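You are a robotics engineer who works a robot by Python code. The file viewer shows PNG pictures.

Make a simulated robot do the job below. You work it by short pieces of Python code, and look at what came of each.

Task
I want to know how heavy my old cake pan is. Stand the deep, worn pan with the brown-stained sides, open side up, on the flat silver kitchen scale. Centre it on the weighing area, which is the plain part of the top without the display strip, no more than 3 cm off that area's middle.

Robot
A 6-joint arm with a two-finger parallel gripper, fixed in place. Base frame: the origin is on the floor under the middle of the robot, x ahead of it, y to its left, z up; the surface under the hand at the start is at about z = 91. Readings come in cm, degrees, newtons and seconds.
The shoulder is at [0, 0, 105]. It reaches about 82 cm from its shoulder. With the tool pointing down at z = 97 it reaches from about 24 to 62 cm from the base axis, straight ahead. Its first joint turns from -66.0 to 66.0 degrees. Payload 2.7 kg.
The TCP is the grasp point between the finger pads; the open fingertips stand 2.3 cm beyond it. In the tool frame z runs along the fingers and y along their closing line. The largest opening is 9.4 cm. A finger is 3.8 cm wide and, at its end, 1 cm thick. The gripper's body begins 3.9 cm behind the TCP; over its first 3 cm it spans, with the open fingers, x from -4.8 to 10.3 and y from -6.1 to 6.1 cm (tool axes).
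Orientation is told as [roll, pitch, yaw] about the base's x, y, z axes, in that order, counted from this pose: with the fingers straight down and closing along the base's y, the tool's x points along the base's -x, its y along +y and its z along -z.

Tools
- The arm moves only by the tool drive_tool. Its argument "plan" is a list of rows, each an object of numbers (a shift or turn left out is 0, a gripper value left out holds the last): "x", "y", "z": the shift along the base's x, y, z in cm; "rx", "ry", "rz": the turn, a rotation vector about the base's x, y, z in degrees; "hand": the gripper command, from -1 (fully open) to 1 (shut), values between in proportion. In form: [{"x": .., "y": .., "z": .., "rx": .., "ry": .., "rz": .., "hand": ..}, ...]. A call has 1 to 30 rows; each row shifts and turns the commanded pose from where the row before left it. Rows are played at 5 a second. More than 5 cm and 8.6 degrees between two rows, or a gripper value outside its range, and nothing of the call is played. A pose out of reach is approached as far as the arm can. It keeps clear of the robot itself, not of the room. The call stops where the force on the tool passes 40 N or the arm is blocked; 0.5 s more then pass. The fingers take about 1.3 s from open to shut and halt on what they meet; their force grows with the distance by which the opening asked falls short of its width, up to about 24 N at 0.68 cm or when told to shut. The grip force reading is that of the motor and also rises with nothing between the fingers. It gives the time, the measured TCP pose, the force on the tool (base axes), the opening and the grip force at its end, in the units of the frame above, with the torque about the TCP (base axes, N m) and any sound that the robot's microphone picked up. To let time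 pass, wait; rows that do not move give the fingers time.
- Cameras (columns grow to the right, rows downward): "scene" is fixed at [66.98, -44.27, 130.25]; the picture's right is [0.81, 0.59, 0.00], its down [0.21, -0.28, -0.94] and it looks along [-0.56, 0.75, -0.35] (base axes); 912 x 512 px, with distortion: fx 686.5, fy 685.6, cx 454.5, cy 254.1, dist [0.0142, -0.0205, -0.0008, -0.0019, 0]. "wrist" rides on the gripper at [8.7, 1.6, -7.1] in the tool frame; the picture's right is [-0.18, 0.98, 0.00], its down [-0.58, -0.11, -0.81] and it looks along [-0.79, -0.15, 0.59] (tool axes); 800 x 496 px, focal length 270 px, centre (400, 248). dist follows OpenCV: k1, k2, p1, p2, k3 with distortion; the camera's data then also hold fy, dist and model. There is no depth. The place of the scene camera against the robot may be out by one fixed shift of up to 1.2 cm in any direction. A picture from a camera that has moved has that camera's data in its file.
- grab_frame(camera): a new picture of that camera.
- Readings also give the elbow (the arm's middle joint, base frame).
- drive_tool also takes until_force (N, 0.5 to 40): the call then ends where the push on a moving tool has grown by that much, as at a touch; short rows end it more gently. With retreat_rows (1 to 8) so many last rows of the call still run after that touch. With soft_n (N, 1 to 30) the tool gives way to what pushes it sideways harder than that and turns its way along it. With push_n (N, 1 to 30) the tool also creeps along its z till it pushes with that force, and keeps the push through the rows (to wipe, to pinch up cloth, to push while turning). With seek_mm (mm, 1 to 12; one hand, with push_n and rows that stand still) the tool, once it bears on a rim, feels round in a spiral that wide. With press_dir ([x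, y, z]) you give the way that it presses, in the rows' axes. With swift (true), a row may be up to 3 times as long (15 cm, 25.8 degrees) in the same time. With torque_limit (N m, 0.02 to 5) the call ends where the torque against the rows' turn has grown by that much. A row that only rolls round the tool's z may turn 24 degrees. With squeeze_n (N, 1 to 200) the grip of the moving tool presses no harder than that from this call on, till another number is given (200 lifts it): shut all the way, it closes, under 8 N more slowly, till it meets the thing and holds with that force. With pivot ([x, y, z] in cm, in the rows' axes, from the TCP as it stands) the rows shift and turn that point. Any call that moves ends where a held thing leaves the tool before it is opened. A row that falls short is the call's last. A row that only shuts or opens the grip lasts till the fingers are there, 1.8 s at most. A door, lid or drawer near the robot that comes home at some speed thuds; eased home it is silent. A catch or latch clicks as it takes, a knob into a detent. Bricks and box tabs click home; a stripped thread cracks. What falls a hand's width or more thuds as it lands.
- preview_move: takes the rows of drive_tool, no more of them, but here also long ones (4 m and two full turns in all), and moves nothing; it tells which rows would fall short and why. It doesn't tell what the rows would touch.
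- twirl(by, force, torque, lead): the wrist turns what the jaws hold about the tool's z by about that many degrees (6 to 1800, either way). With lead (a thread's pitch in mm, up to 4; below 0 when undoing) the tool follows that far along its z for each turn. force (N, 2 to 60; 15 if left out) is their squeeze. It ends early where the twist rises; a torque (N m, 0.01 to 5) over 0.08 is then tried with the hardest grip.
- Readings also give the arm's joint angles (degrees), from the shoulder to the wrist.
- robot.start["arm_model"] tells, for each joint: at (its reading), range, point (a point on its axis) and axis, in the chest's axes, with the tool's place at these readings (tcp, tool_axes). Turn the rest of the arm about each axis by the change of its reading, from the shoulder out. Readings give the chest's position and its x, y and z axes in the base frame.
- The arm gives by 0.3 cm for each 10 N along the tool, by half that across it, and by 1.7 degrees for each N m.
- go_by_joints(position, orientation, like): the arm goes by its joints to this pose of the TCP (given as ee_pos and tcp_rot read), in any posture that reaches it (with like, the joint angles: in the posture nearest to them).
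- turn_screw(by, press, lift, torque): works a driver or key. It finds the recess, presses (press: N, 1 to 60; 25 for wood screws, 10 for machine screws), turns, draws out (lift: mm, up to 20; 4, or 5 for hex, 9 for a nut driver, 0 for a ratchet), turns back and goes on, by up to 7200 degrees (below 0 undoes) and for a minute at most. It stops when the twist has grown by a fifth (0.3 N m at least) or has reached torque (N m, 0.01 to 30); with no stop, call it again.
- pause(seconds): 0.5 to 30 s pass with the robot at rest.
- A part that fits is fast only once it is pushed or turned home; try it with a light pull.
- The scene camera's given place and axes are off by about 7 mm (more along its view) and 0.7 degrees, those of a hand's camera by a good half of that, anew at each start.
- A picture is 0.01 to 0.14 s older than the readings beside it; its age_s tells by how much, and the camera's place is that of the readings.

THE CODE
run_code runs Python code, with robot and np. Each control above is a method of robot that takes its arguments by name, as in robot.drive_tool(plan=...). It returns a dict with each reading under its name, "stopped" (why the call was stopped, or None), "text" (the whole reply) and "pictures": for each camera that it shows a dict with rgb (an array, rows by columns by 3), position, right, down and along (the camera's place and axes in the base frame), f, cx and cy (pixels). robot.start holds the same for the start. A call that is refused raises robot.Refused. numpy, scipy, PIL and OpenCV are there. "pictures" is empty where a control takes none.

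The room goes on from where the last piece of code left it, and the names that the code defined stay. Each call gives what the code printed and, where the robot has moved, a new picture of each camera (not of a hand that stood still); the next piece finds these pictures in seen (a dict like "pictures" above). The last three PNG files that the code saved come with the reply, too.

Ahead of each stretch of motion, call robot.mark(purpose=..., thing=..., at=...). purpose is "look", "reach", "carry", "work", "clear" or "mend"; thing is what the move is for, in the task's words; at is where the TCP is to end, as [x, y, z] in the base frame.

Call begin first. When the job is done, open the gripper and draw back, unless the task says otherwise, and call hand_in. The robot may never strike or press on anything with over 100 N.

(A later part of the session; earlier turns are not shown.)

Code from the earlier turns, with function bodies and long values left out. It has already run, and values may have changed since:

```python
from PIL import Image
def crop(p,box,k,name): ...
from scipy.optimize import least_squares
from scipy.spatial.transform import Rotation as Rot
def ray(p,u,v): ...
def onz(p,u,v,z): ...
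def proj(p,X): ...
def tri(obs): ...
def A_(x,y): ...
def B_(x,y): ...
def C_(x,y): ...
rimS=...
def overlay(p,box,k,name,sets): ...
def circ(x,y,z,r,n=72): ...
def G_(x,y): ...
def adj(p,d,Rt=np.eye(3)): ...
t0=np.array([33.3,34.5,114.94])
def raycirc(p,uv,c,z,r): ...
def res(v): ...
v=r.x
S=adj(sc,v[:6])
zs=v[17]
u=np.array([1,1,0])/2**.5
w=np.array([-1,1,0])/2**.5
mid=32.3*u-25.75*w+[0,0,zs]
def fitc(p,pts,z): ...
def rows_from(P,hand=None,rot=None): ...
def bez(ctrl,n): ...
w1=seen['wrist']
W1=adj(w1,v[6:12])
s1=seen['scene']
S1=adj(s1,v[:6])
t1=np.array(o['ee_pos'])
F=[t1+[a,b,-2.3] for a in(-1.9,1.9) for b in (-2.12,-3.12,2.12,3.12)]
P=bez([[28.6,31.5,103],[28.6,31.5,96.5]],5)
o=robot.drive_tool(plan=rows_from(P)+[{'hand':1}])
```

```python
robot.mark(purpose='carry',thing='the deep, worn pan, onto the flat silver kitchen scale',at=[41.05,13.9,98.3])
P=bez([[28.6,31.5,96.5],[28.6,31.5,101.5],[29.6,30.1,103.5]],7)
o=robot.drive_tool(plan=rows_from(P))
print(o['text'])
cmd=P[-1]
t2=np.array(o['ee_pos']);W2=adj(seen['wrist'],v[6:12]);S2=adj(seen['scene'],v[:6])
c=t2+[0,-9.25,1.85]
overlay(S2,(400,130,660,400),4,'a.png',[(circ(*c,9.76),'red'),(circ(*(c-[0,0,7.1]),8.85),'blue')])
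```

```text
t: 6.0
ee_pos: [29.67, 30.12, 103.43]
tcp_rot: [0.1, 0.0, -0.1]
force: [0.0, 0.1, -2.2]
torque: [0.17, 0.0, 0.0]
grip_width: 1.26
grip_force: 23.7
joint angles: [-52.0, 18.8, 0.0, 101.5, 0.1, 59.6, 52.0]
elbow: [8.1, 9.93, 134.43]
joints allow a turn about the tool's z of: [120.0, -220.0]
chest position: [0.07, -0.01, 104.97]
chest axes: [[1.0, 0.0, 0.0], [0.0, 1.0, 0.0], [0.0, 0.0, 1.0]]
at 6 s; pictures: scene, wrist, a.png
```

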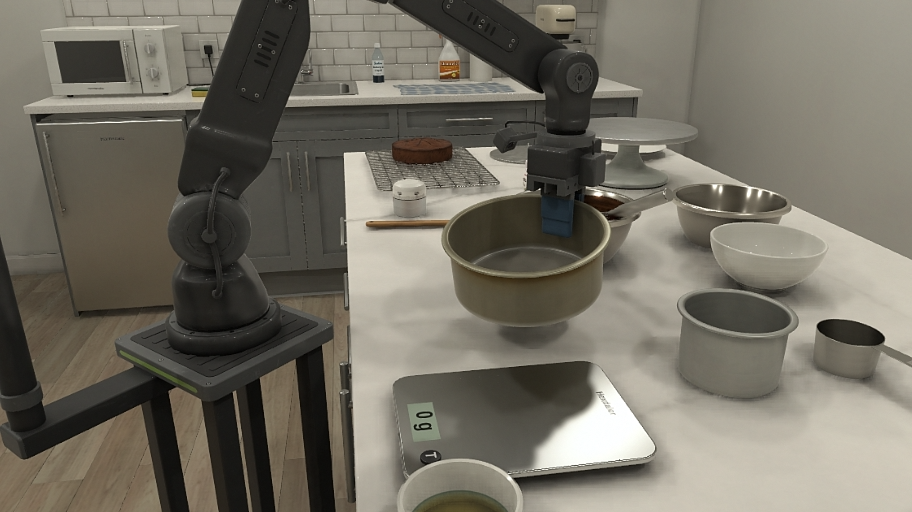

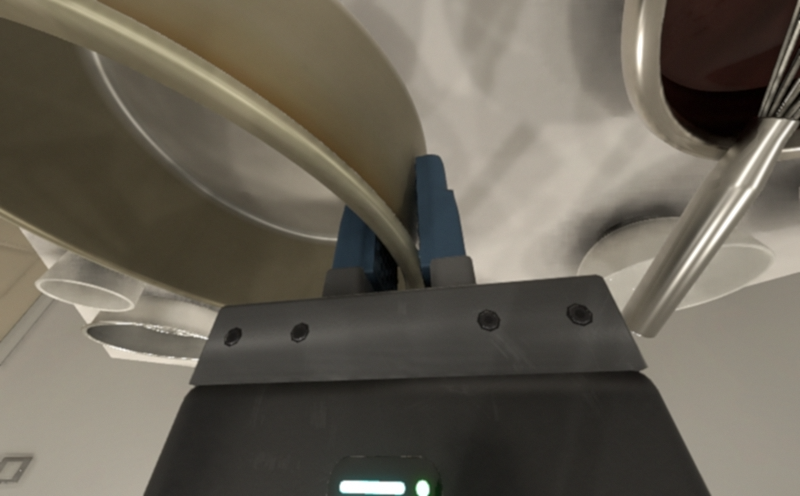

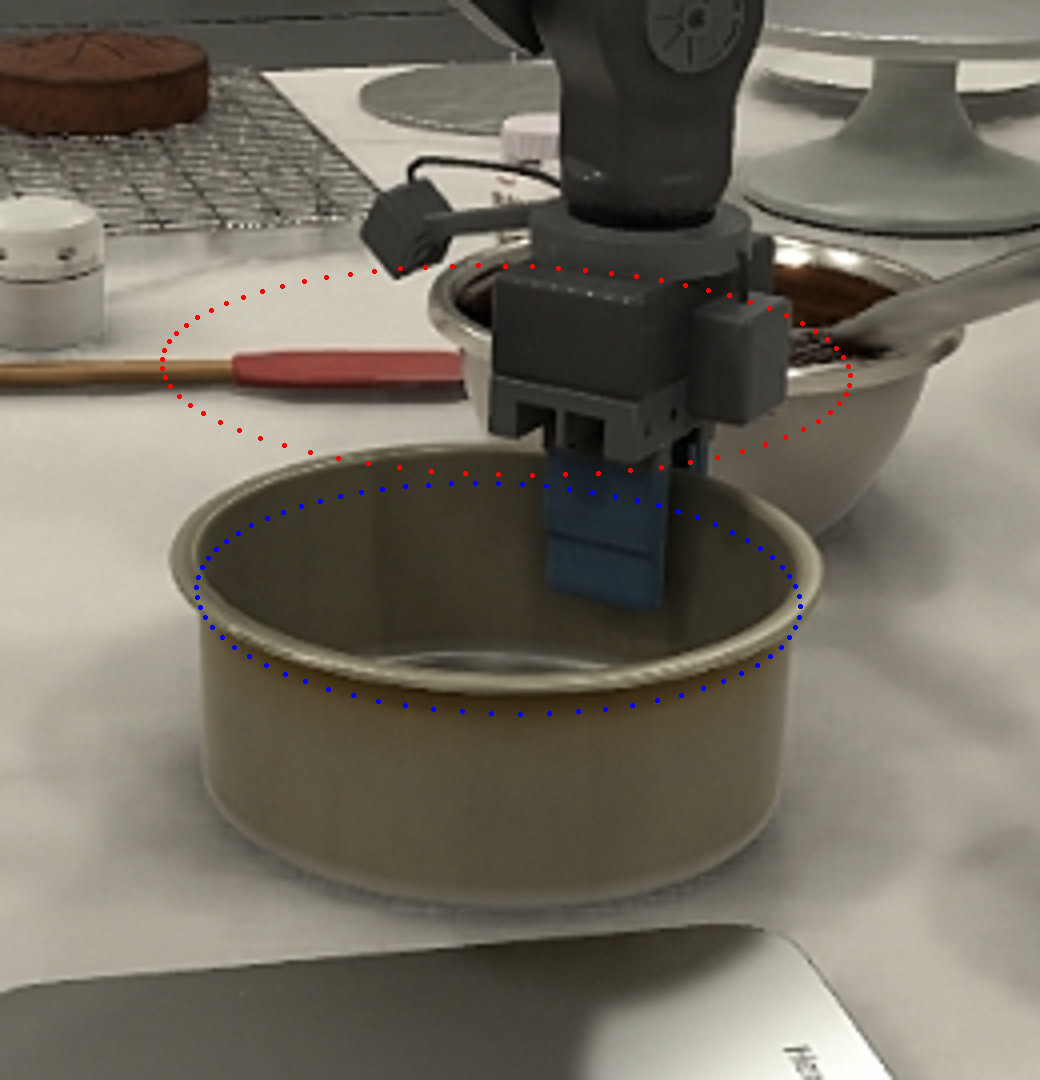

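```python
W2=adj(seen['wrist'],v[6:12]);S2=adj(seen['scene'],v[:6])
def pan_pts(c,R):
    return (circ(0,0,0,9.76)@R.T+c, circ(0,0,-7.0,8.85)@R.T+c)
R=Rot.from_euler('x',8,degrees=True).as_matrix()
c=t2+[0,0,1.85]+R@[0,-9.25,0]
a,b=pan_pts(c,R)
overlay(S2,(420,170,640,350),5,'a.png',[(a,'red'),(b,'blue')])
crop(S2,(420,170,640,350),5,'b.png')
overlay(W2,(0,0,520,330),3,'c.png',[(a,'red')])
```

```text
at 6 s; pictures: a.png, b.png, c.png
```

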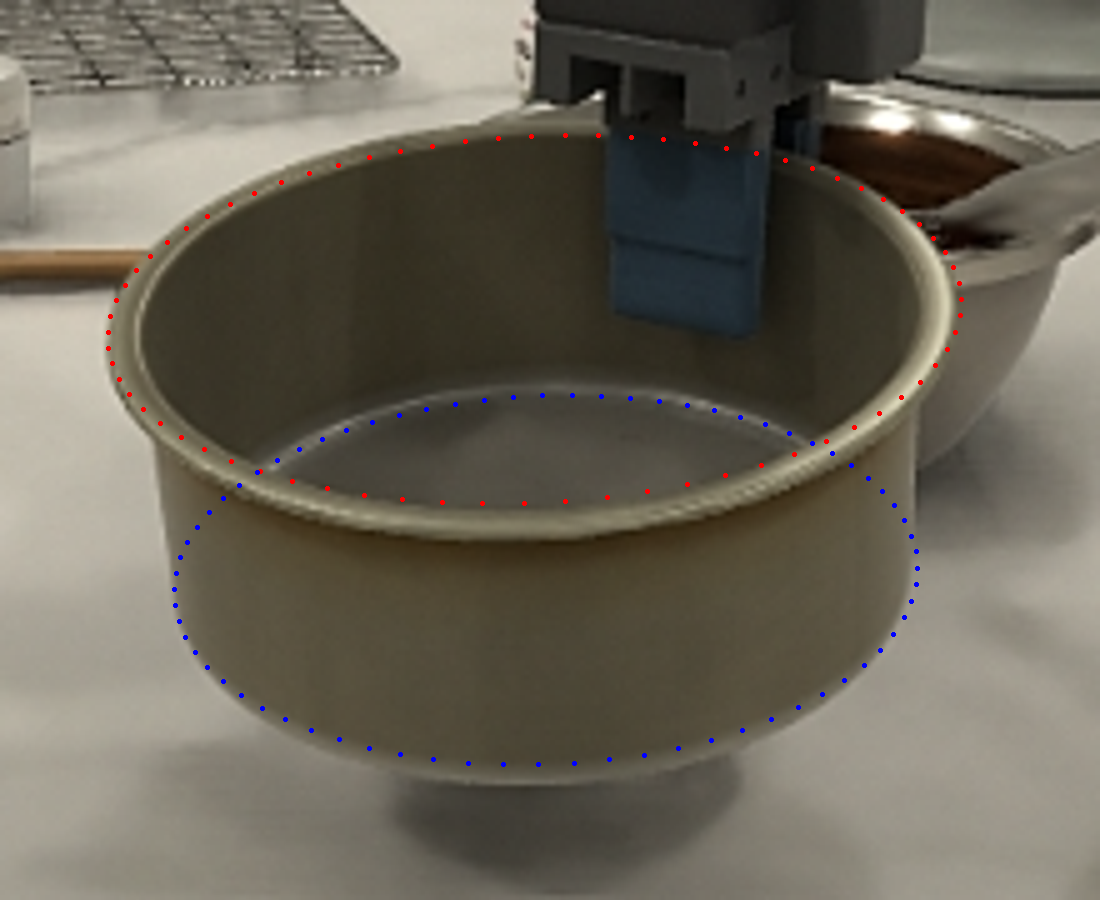

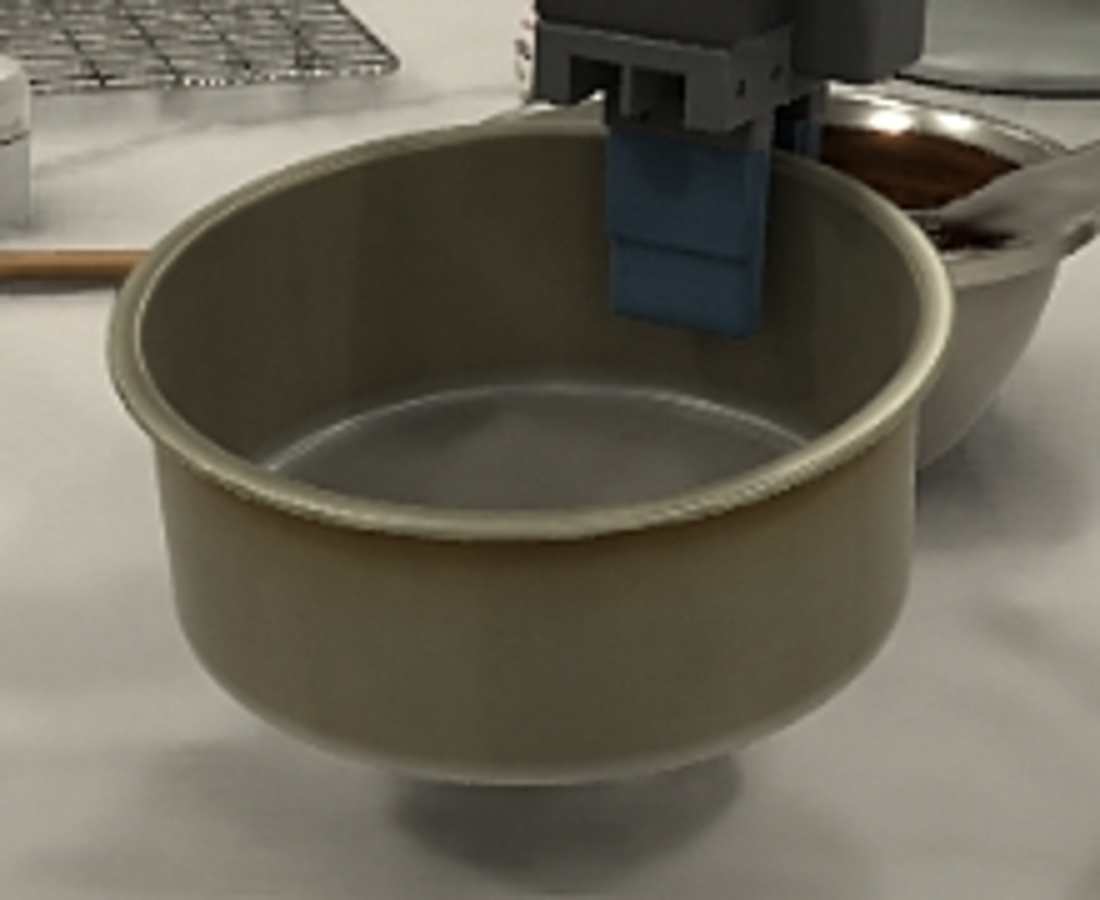

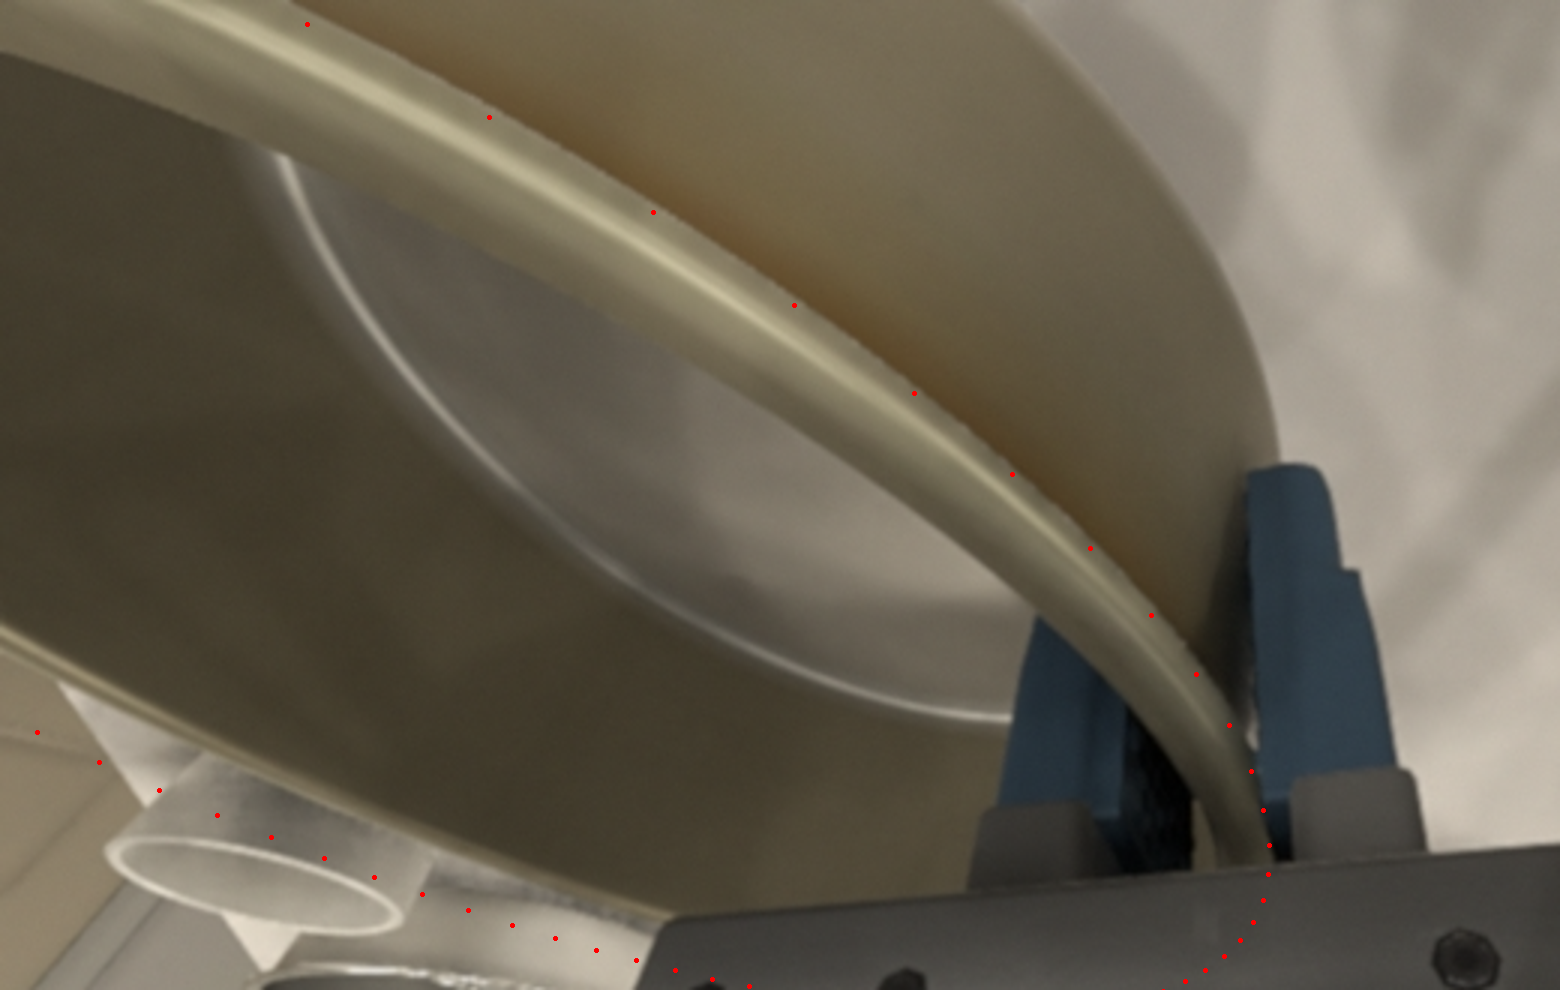

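```python
def H_(x,y): return (420+x/5-.5,170+y/5-.5)
def J_(x,y): return (x/3-.5,y/3-.5)
rs=[H_(*q) for q in [(106,345),(125,280),(200,209),(300,160),(400,133),(500,121),(850,180),(910,222),(955,305),(925,385),(850,450),(750,500),(650,530),(550,542),(450,541),(350,528),(250,498),(170,450),(125,400)]]
rw=[J_(*q) for q in [(290,0),(500,112),(700,232),(900,372),(1100,545),(1200,665),(0,650),(200,750),(430,853),(620,912)]]
rwi=[J_(*q) for q in [(0,50),(280,150),(700,365),(900,503),(1040,615)]]
def torus_d(p,uv,c,R,r):
    o_,d=ray(p,*uv);o_=R.T@(o_-c);d=R.T@d
    P=o_+d*(-o_[2])/d[2];a=np.linspace(0,2*np.pi,7201);Q=np.stack([r*np.cos(a),r*np.sin(a),0*a],1)
    return np.linalg.norm(np.cross(Q-o_,d),axis=1).min()*np.sign(np.hypot(*P[:2])-r)
def f(x):
    R=Rot.from_rotvec(np.radians([x[3],x[4],0])).as_matrix()
    return [torus_d(S2,q,x[:3],R,x[5])-x[6] for q in rs]+[torus_d(W2,q,x[:3],R,x[5])-x[6] for q in rw]+[torus_d(W2,q,x[:3],R,x[5])+x[6] for q in rwi]
r=least_squares(f,[*c,11,0,9.4,.35]);print(r.x.round(2),np.std(r.fun))
Rp=Rot.from_rotvec(np.radians([r.x[3],r.x[4],0])).as_matrix()
off=Rp.T@(r.x[:3]-t2);print('rim centre from TCP once level',off)
```

```text
[ 29.4   21.24 103.65  11.42   2.14   9.28   0.35] 0.0637544866950354
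rim centre from TCP once level [-0.30970349 -8.66239615  1.96808108]
at 6 s; pictures: none, as the robot has not moved
```

```python
def fit(sets,x0,rr=9.35,tb=.35):
    def f(x):
        R=Rot.from_rotvec(np.radians([x[3],x[4],0])).as_matrix()
        return [torus_d(p,q,x[:3],R,rr)-sg*tb for p,pts,sg in sets for q in pts]
    r=least_squares(f,x0);return r.x.round(2),np.std(r.fun).round(3)
print('table, scene',fit([(S,rimS,1)],[28.6,22.2,98.4,0,0]))
print('held, scene',fit([(S2,rs,1)],[*c,11,0]))
print('held, wrist',fit([(W2,rw,1),(W2,rwi,-1)],[*c,11,0]))
print(robot.preview_move(plan=[dict(x=41.3-cmd[0],y=13.3-cmd[1],z=-3,rx=-11.3,ry=-1.5),dict(z=-2.5)])['text'])
```

```text
table, scene (array([28.78, 21.97, 98.49, -0.57, -0.38]), np.float64(0.043))
held, scene (array([ 29.43,  21.16, 103.69,  10.69,   1.82]), np.float64(0.044))
held, wrist (array([ 29.61,  21.31, 103.62,  11.68,   2.22]), np.float64(0.034))
every row is in reach
at 6 s; pictures: scene, wrist
```

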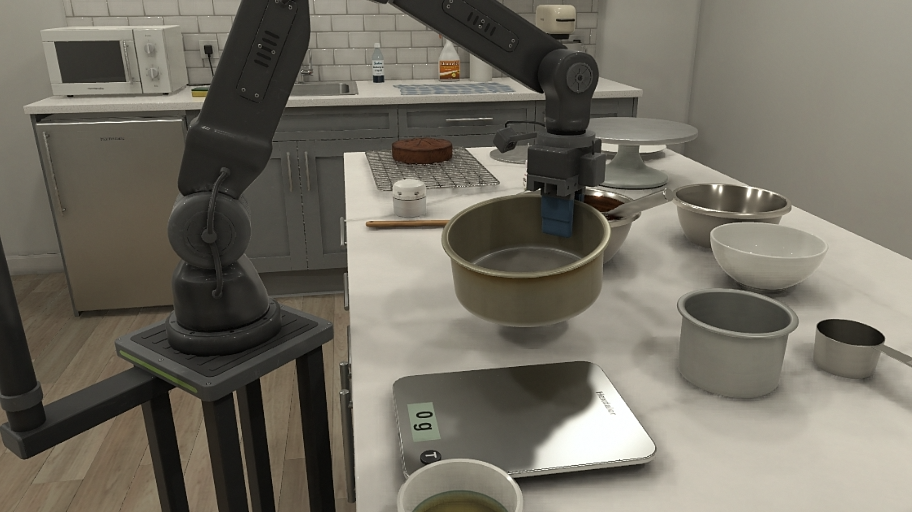

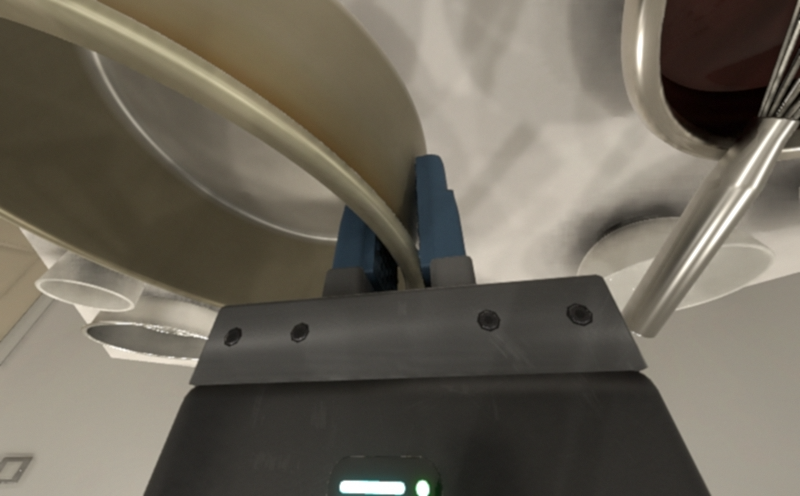

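```python
print('ramekin',[fitc(S,[(397,500),(523,500),(460,458),(420,469),(500,469)],z).round(1) for z in (95,96,97)])
robot.mark(purpose='carry',thing='the deep, worn pan, onto the flat silver kitchen scale',at=[41.3,13.3,98.2])
n=14
P=bez([cmd,[34,23.8,104],[41.3,13.3,104],[41.3,13.3,99.7]],n)
tt=np.clip(np.linspace(0,1,n+1)/.8,0,1);tt=tt*tt*(3-2*tt)
rot=np.diff(tt)[:,None]*np.array([-11.4,-2.1,0])
o=robot.drive_tool(plan=rows_from(P,rot=rot));cmd=P[-1]
print(o['text'])
```

```text
ramekin [array([ 43.7, -11.6,   4.6]), array([ 44.4, -12.6,   4.4]), array([ 45.1, -13.5,   4.3])]
t: 9.1
ee_pos: [41.26, 13.25, 99.63]
tcp_rot: [-11.3, -2.2, 0.4]
force: [0.9, -0.5, -2.1]
torque: [0.22, 0.03, 0.02]
grip_width: 1.25
grip_force: 24.1
joint angles: [-28.5, 24.6, 0.0, 103.1, -13.2, 56.5, 36.1]
elbow: [13.94, 7.38, 132.98]
joints allow a turn about the tool's z of: [130.0, -200.0]
chest position: [0.07, -0.01, 104.97]
chest axes: [[1.0, 0.0, 0.0], [0.0, 1.0, 0.0], [0.0, 0.0, 1.0]]
at 9 s; pictures: scene, wrist
```

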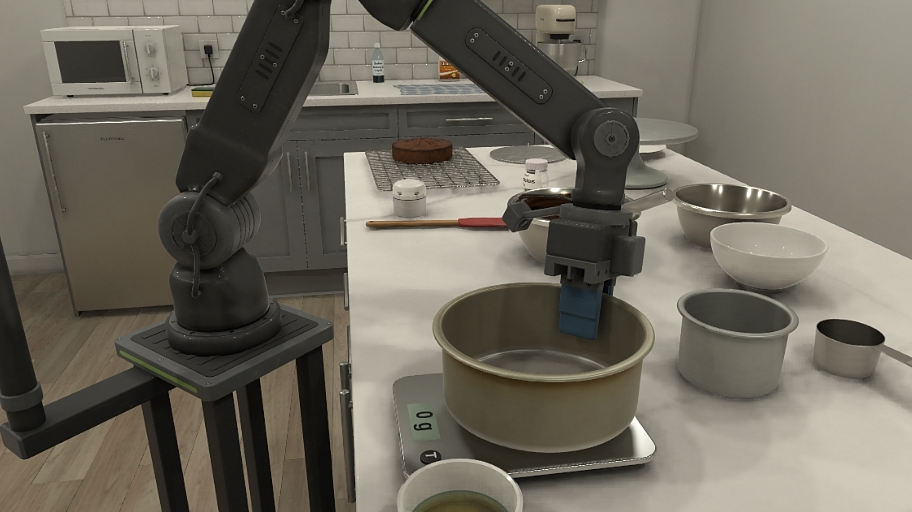

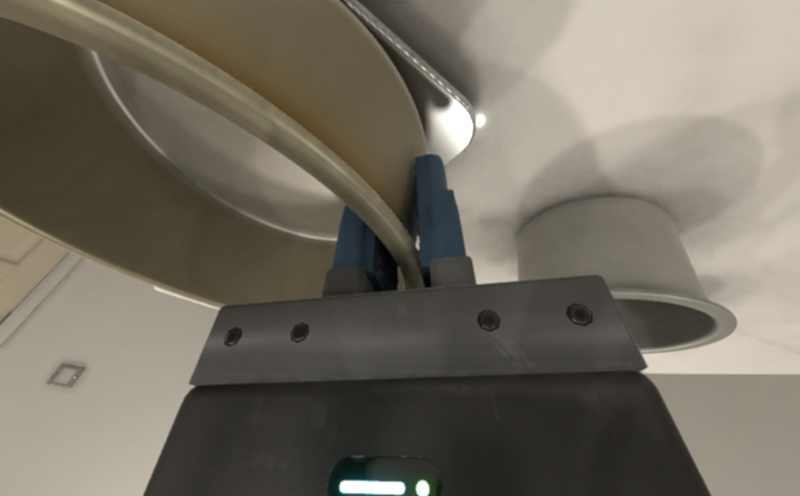

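```python
S3=adj(seen['scene'],v[:6]);W3=adj(seen['wrist'],v[6:12])
a,b=pan_pts(np.array([mid[0],mid[1],99.63+1.97]),np.eye(3))
outline=[uu*u+ww*w+[0,0,zs] for uu in np.linspace(19.2,40.85,23) for ww in(-17.43,-34.08)]+[uu*u+ww*w+[0,0,zs] for ww in np.linspace(-17.43,-34.08,18) for uu in(19.2,40.85)]
overlay(S3,(380,260,690,500),4,'a.png',[(a,'red'),(b,'blue'),(outline,'green')])
overlay(W3,(250,0,600,250),3,'b.png',[([q for q in outline if (q-W3['position'])@W3['along']>1],'green')])
```

```text
at 9 s; pictures: a.png, b.png
```

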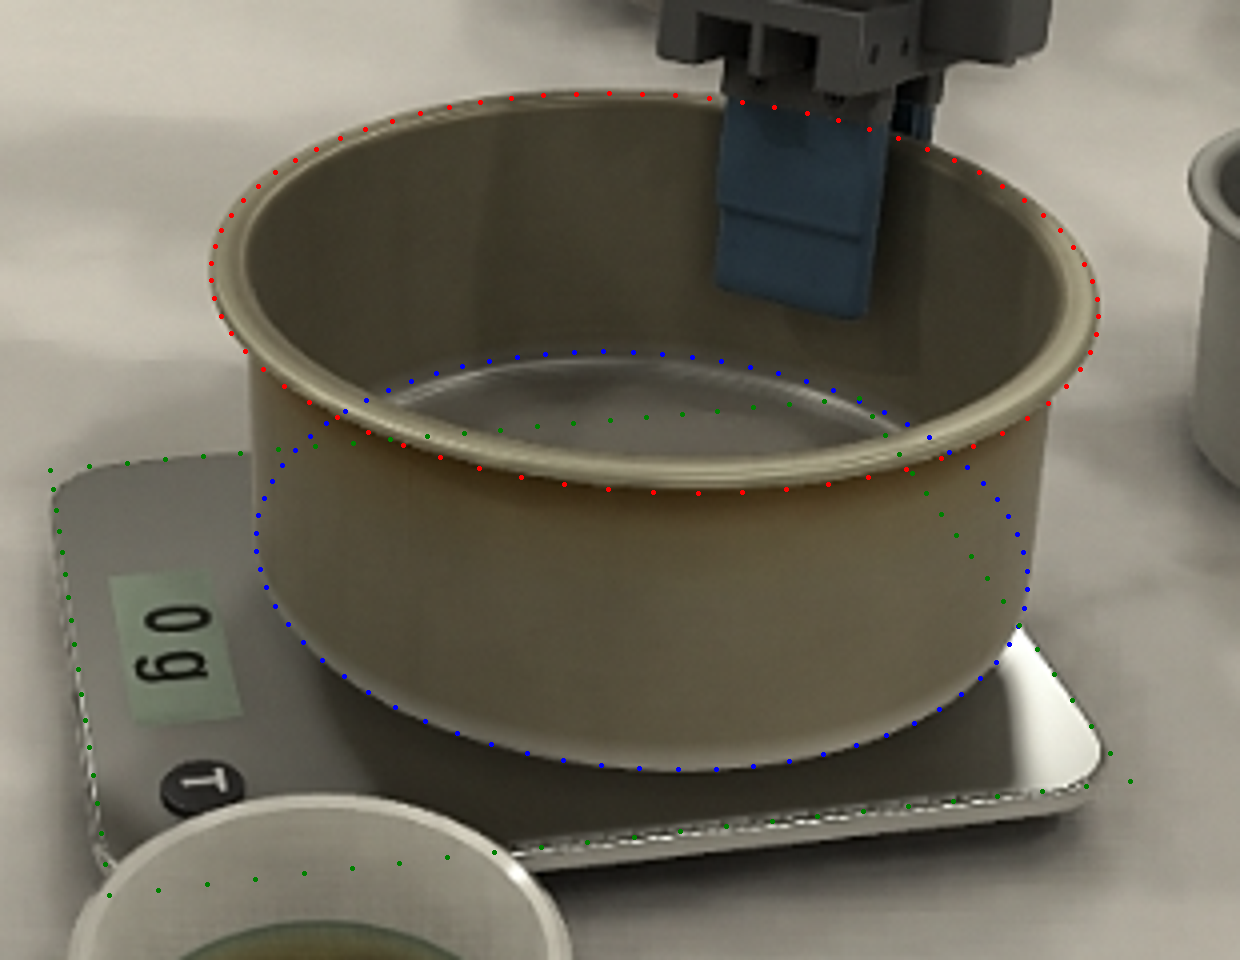

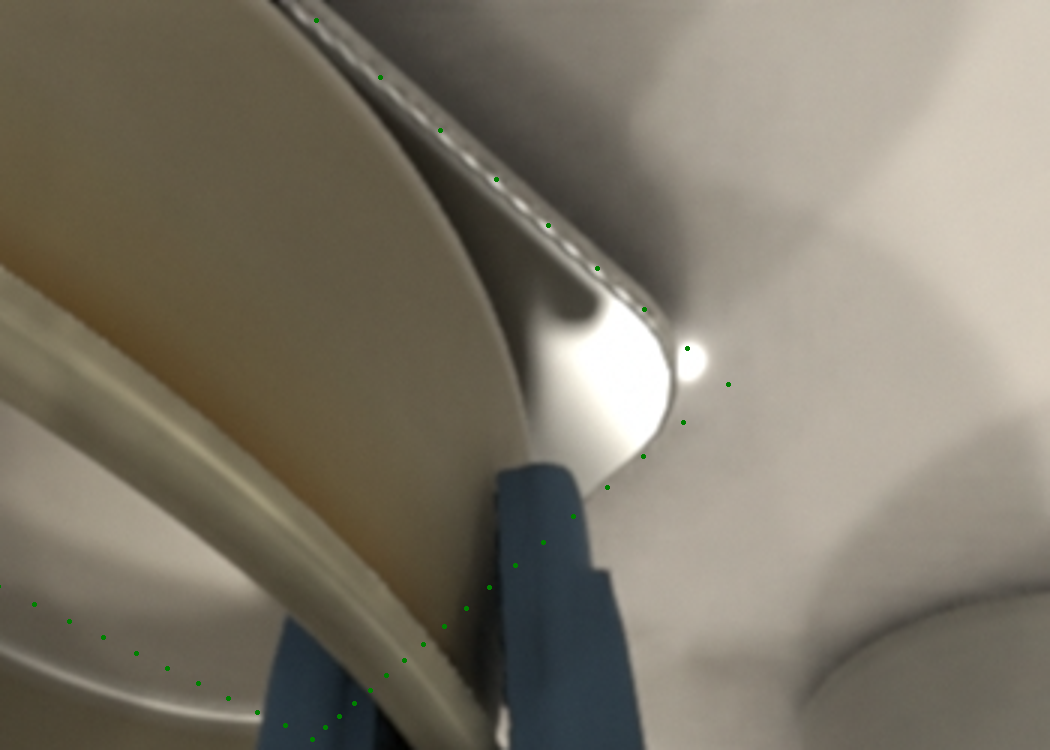

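```python
robot.mark(purpose='carry',thing='the deep, worn pan, onto the flat silver kitchen scale',at=[41.3,13.3,98.2])
o=robot.drive_tool(plan=[{'z':-.4},{'z':-.35},{'z':-.25}]+[{'z':-.15}]*7,until_force=2.5)
print(o['text'])
```

```text
t: 11.2
ee_pos: [41.26, 13.34, 98.24]
tcp_rot: [-11.3, -2.2, 0.4]
force: [-0.3, 0.1, -3.3]
torque: [0.25, -0.02, -0.02]
grip_width: 1.25
grip_force: 23.0
joint angles: [-28.6, 25.9, 0.0, 103.9, -13.5, 54.5, 36.7]
elbow: [14.66, 8.11, 132.25]
joints allow a turn about the tool's z of: [130.0, -210.0]
chest position: [0.07, -0.01, 104.97]
chest axes: [[1.0, 0.0, 0.0], [0.0, 1.0, 0.0], [0.0, 0.0, 1.0]]
stopped in row 8: the force on the tool changed by as much as was asked; the commanded pose now lies on the row's line, as far along as the tool got
at 11 s; pictures: scene, wrist
```

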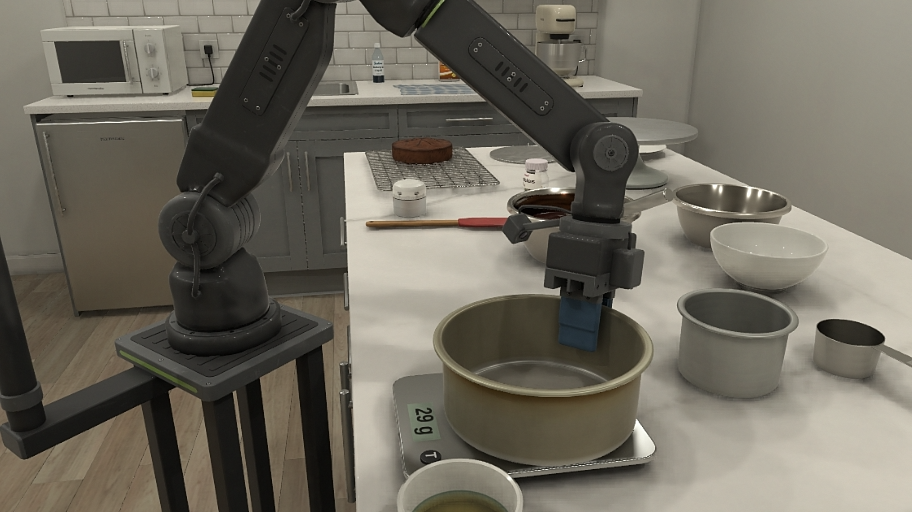

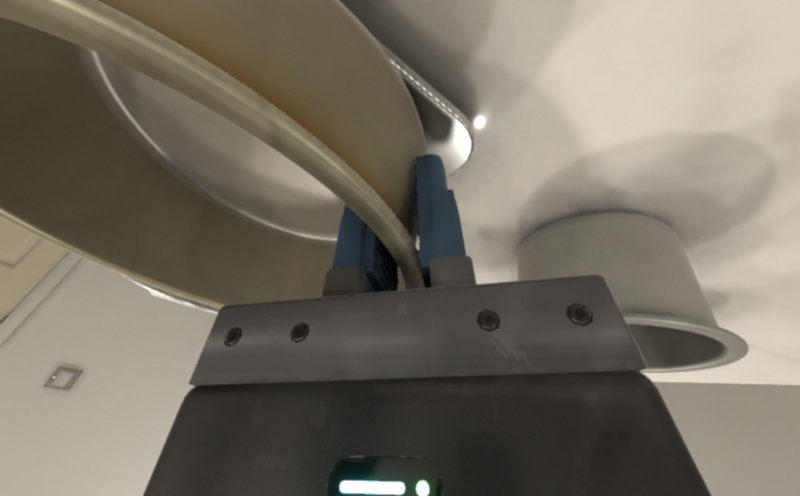

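```python
robot.mark(purpose='clear',thing='the deep, worn pan on the scale',at=[41.3,13.3,98.1])
o=robot.drive_tool(plan=[{'z':-.14},{'hand':0.0}])
print(o['text'])
if o['stopped'] is None and o['grip_width']>3.5:
    p0=np.array(o['ee_pos']);ax=Rot.from_rotvec(np.radians([-11.4,-2.1,0])).apply([0,0,1])
    end=p0+ax*14
    robot.mark(purpose='clear',thing='the deep, worn pan on the scale',at=[float(x) for x in end])
    o=robot.drive_tool(plan=rows_from(bez([p0,end],8)))
    print(o['text'])
```

```text
t: 12.2
ee_pos: [41.18, 13.29, 98.2]
tcp_rot: [-11.3, -2.2, 0.4]
force: [0.0, -0.2, 0.0]
torque: [0.02, -0.01, 0.01]
grip_width: 4.64
grip_force: 0.0
joint angles: [-28.5, 26.1, 0.0, 103.9, -13.6, 54.3, 36.7]
elbow: [14.88, 7.93, 132.74]
joints allow a turn about the tool's z of: [130.0, -210.0]
chest position: [0.07, -0.01, 104.97]
chest axes: [[1.0, 0.0, 0.0], [0.0, 1.0, 0.0], [0.0, 0.0, 1.0]]
t: 14.3
ee_pos: [40.77, 16.07, 111.81]
tcp_rot: [-11.3, -2.2, 0.4]
force: [0.0, -0.8, 0.1]
torque: [-0.01, 0.02, -0.01]
grip_width: 4.64
grip_force: 0.0
joint angles: [-31.9, 18.2, 0.0, 88.8, -11.0, 77.3, 34.6]
elbow: [10.79, 6.5, 134.4]
joints allow a turn about the tool's z of: [130.0, -200.0]
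chest position: [0.07, -0.01, 104.97]
chest axes: [[1.0, 0.0, 0.0], [0.0, 1.0, 0.0], [0.0, 0.0, 1.0]]
at 14 s; pictures: scene, wrist
```

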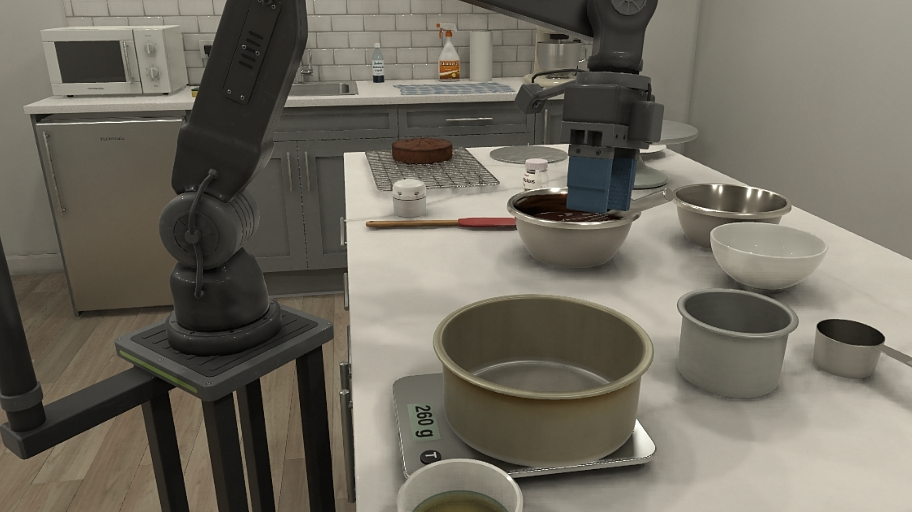

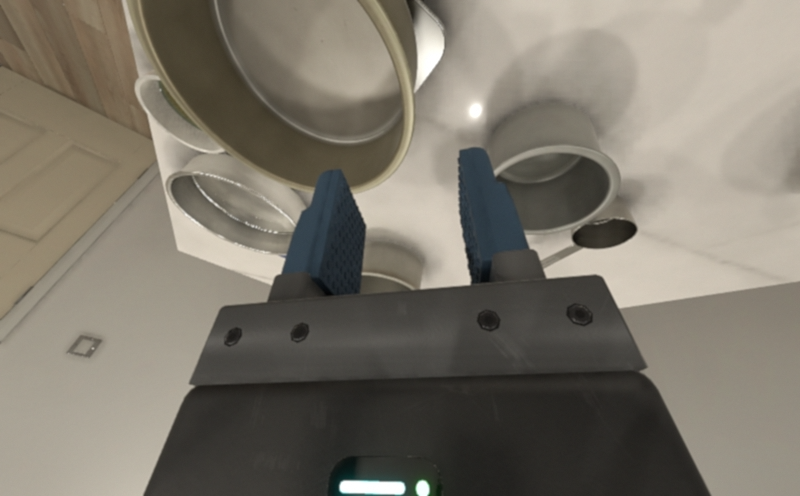

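```python
import time;time.sleep(2)
g=robot.grab_frame(camera='scene');S4=adj(g['pictures']['scene'],v[:6]);W4=adj(seen['wrist'],v[6:12])
a,b=pan_pts(np.array([mid[0],mid[1],zs+7.4]),np.eye(3))
overlay(S4,(380,270,690,500),4,'a.png',[(a,'red'),(b,'blue'),(outline,'green')])
overlay(W4,(100,0,660,320),2,'b.png',[(a,'red')])
Image.fromarray(S4['rgb']).crop((395,390,455,455)).resize((480,520),Image.BICUBIC).rotate(90,expand=True).save('c.png')
```

```text
at 14 s; pictures: a.png, b.png, c.png
```

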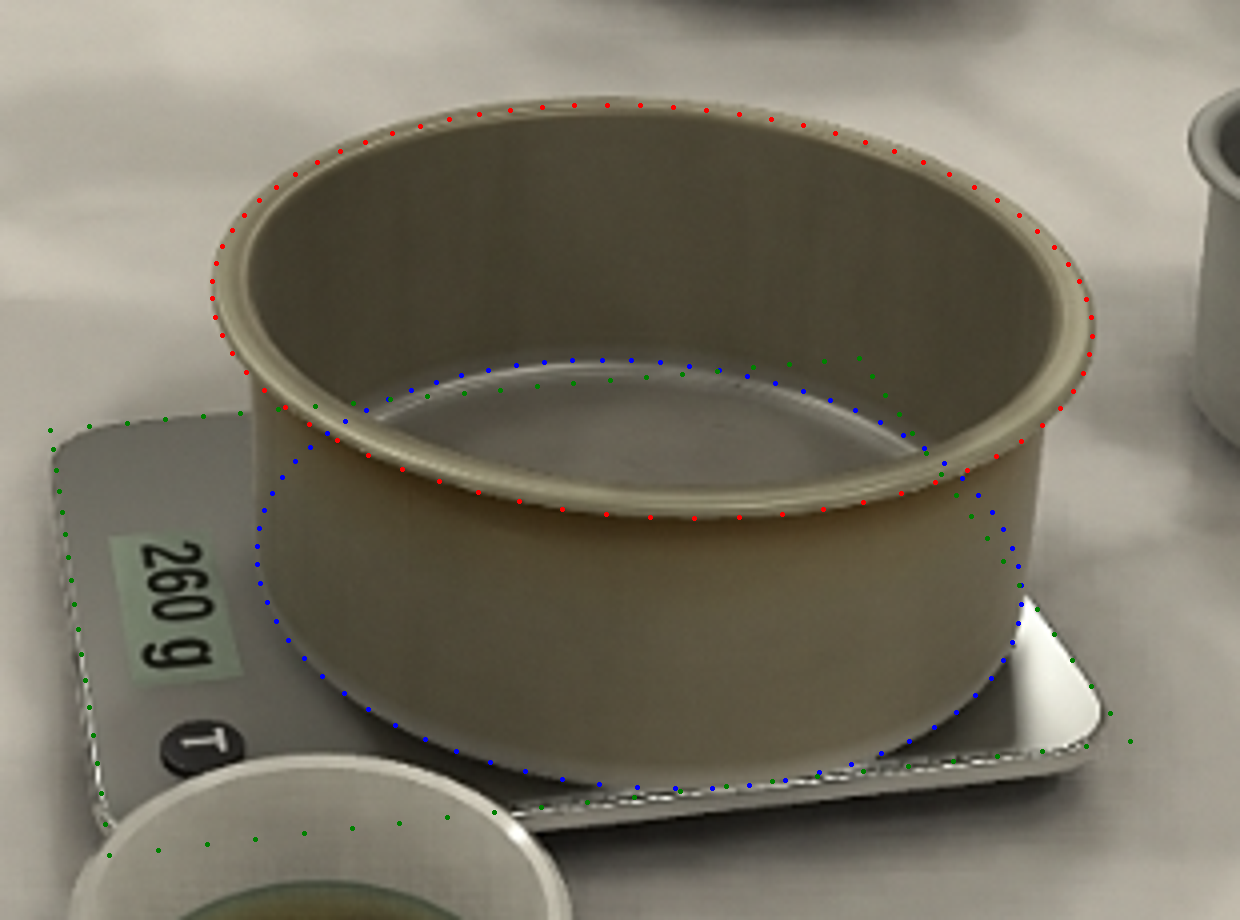

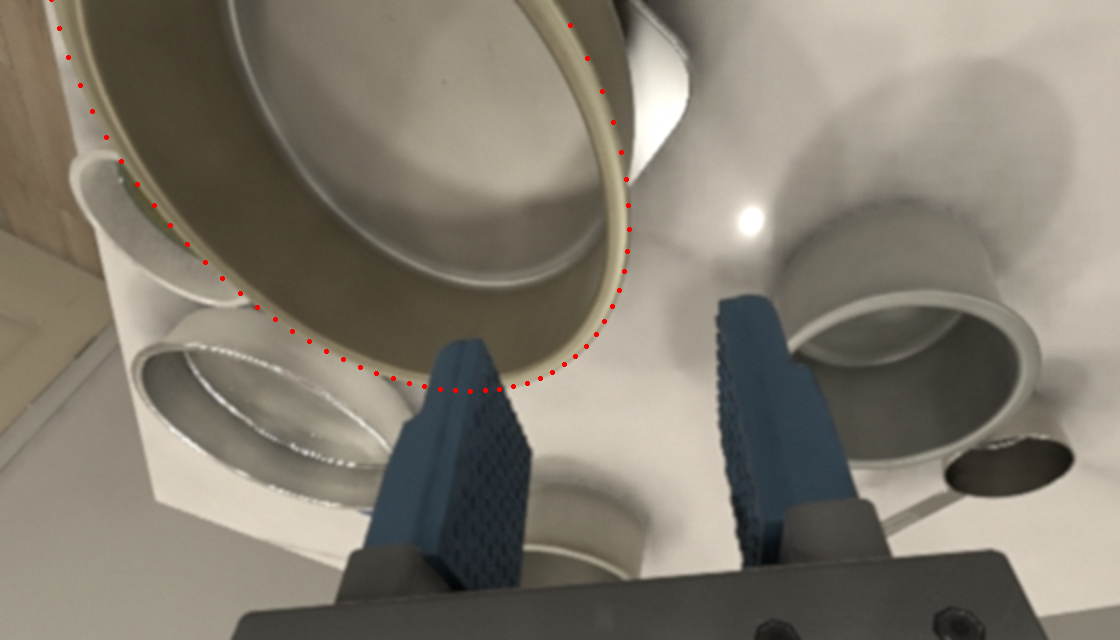

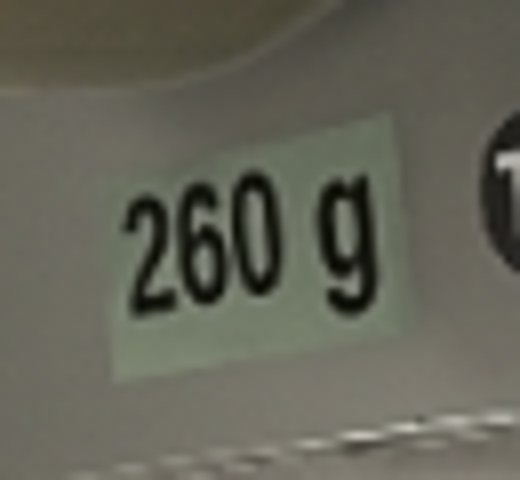

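Request:
hand_in()

```text
Handed in.
```

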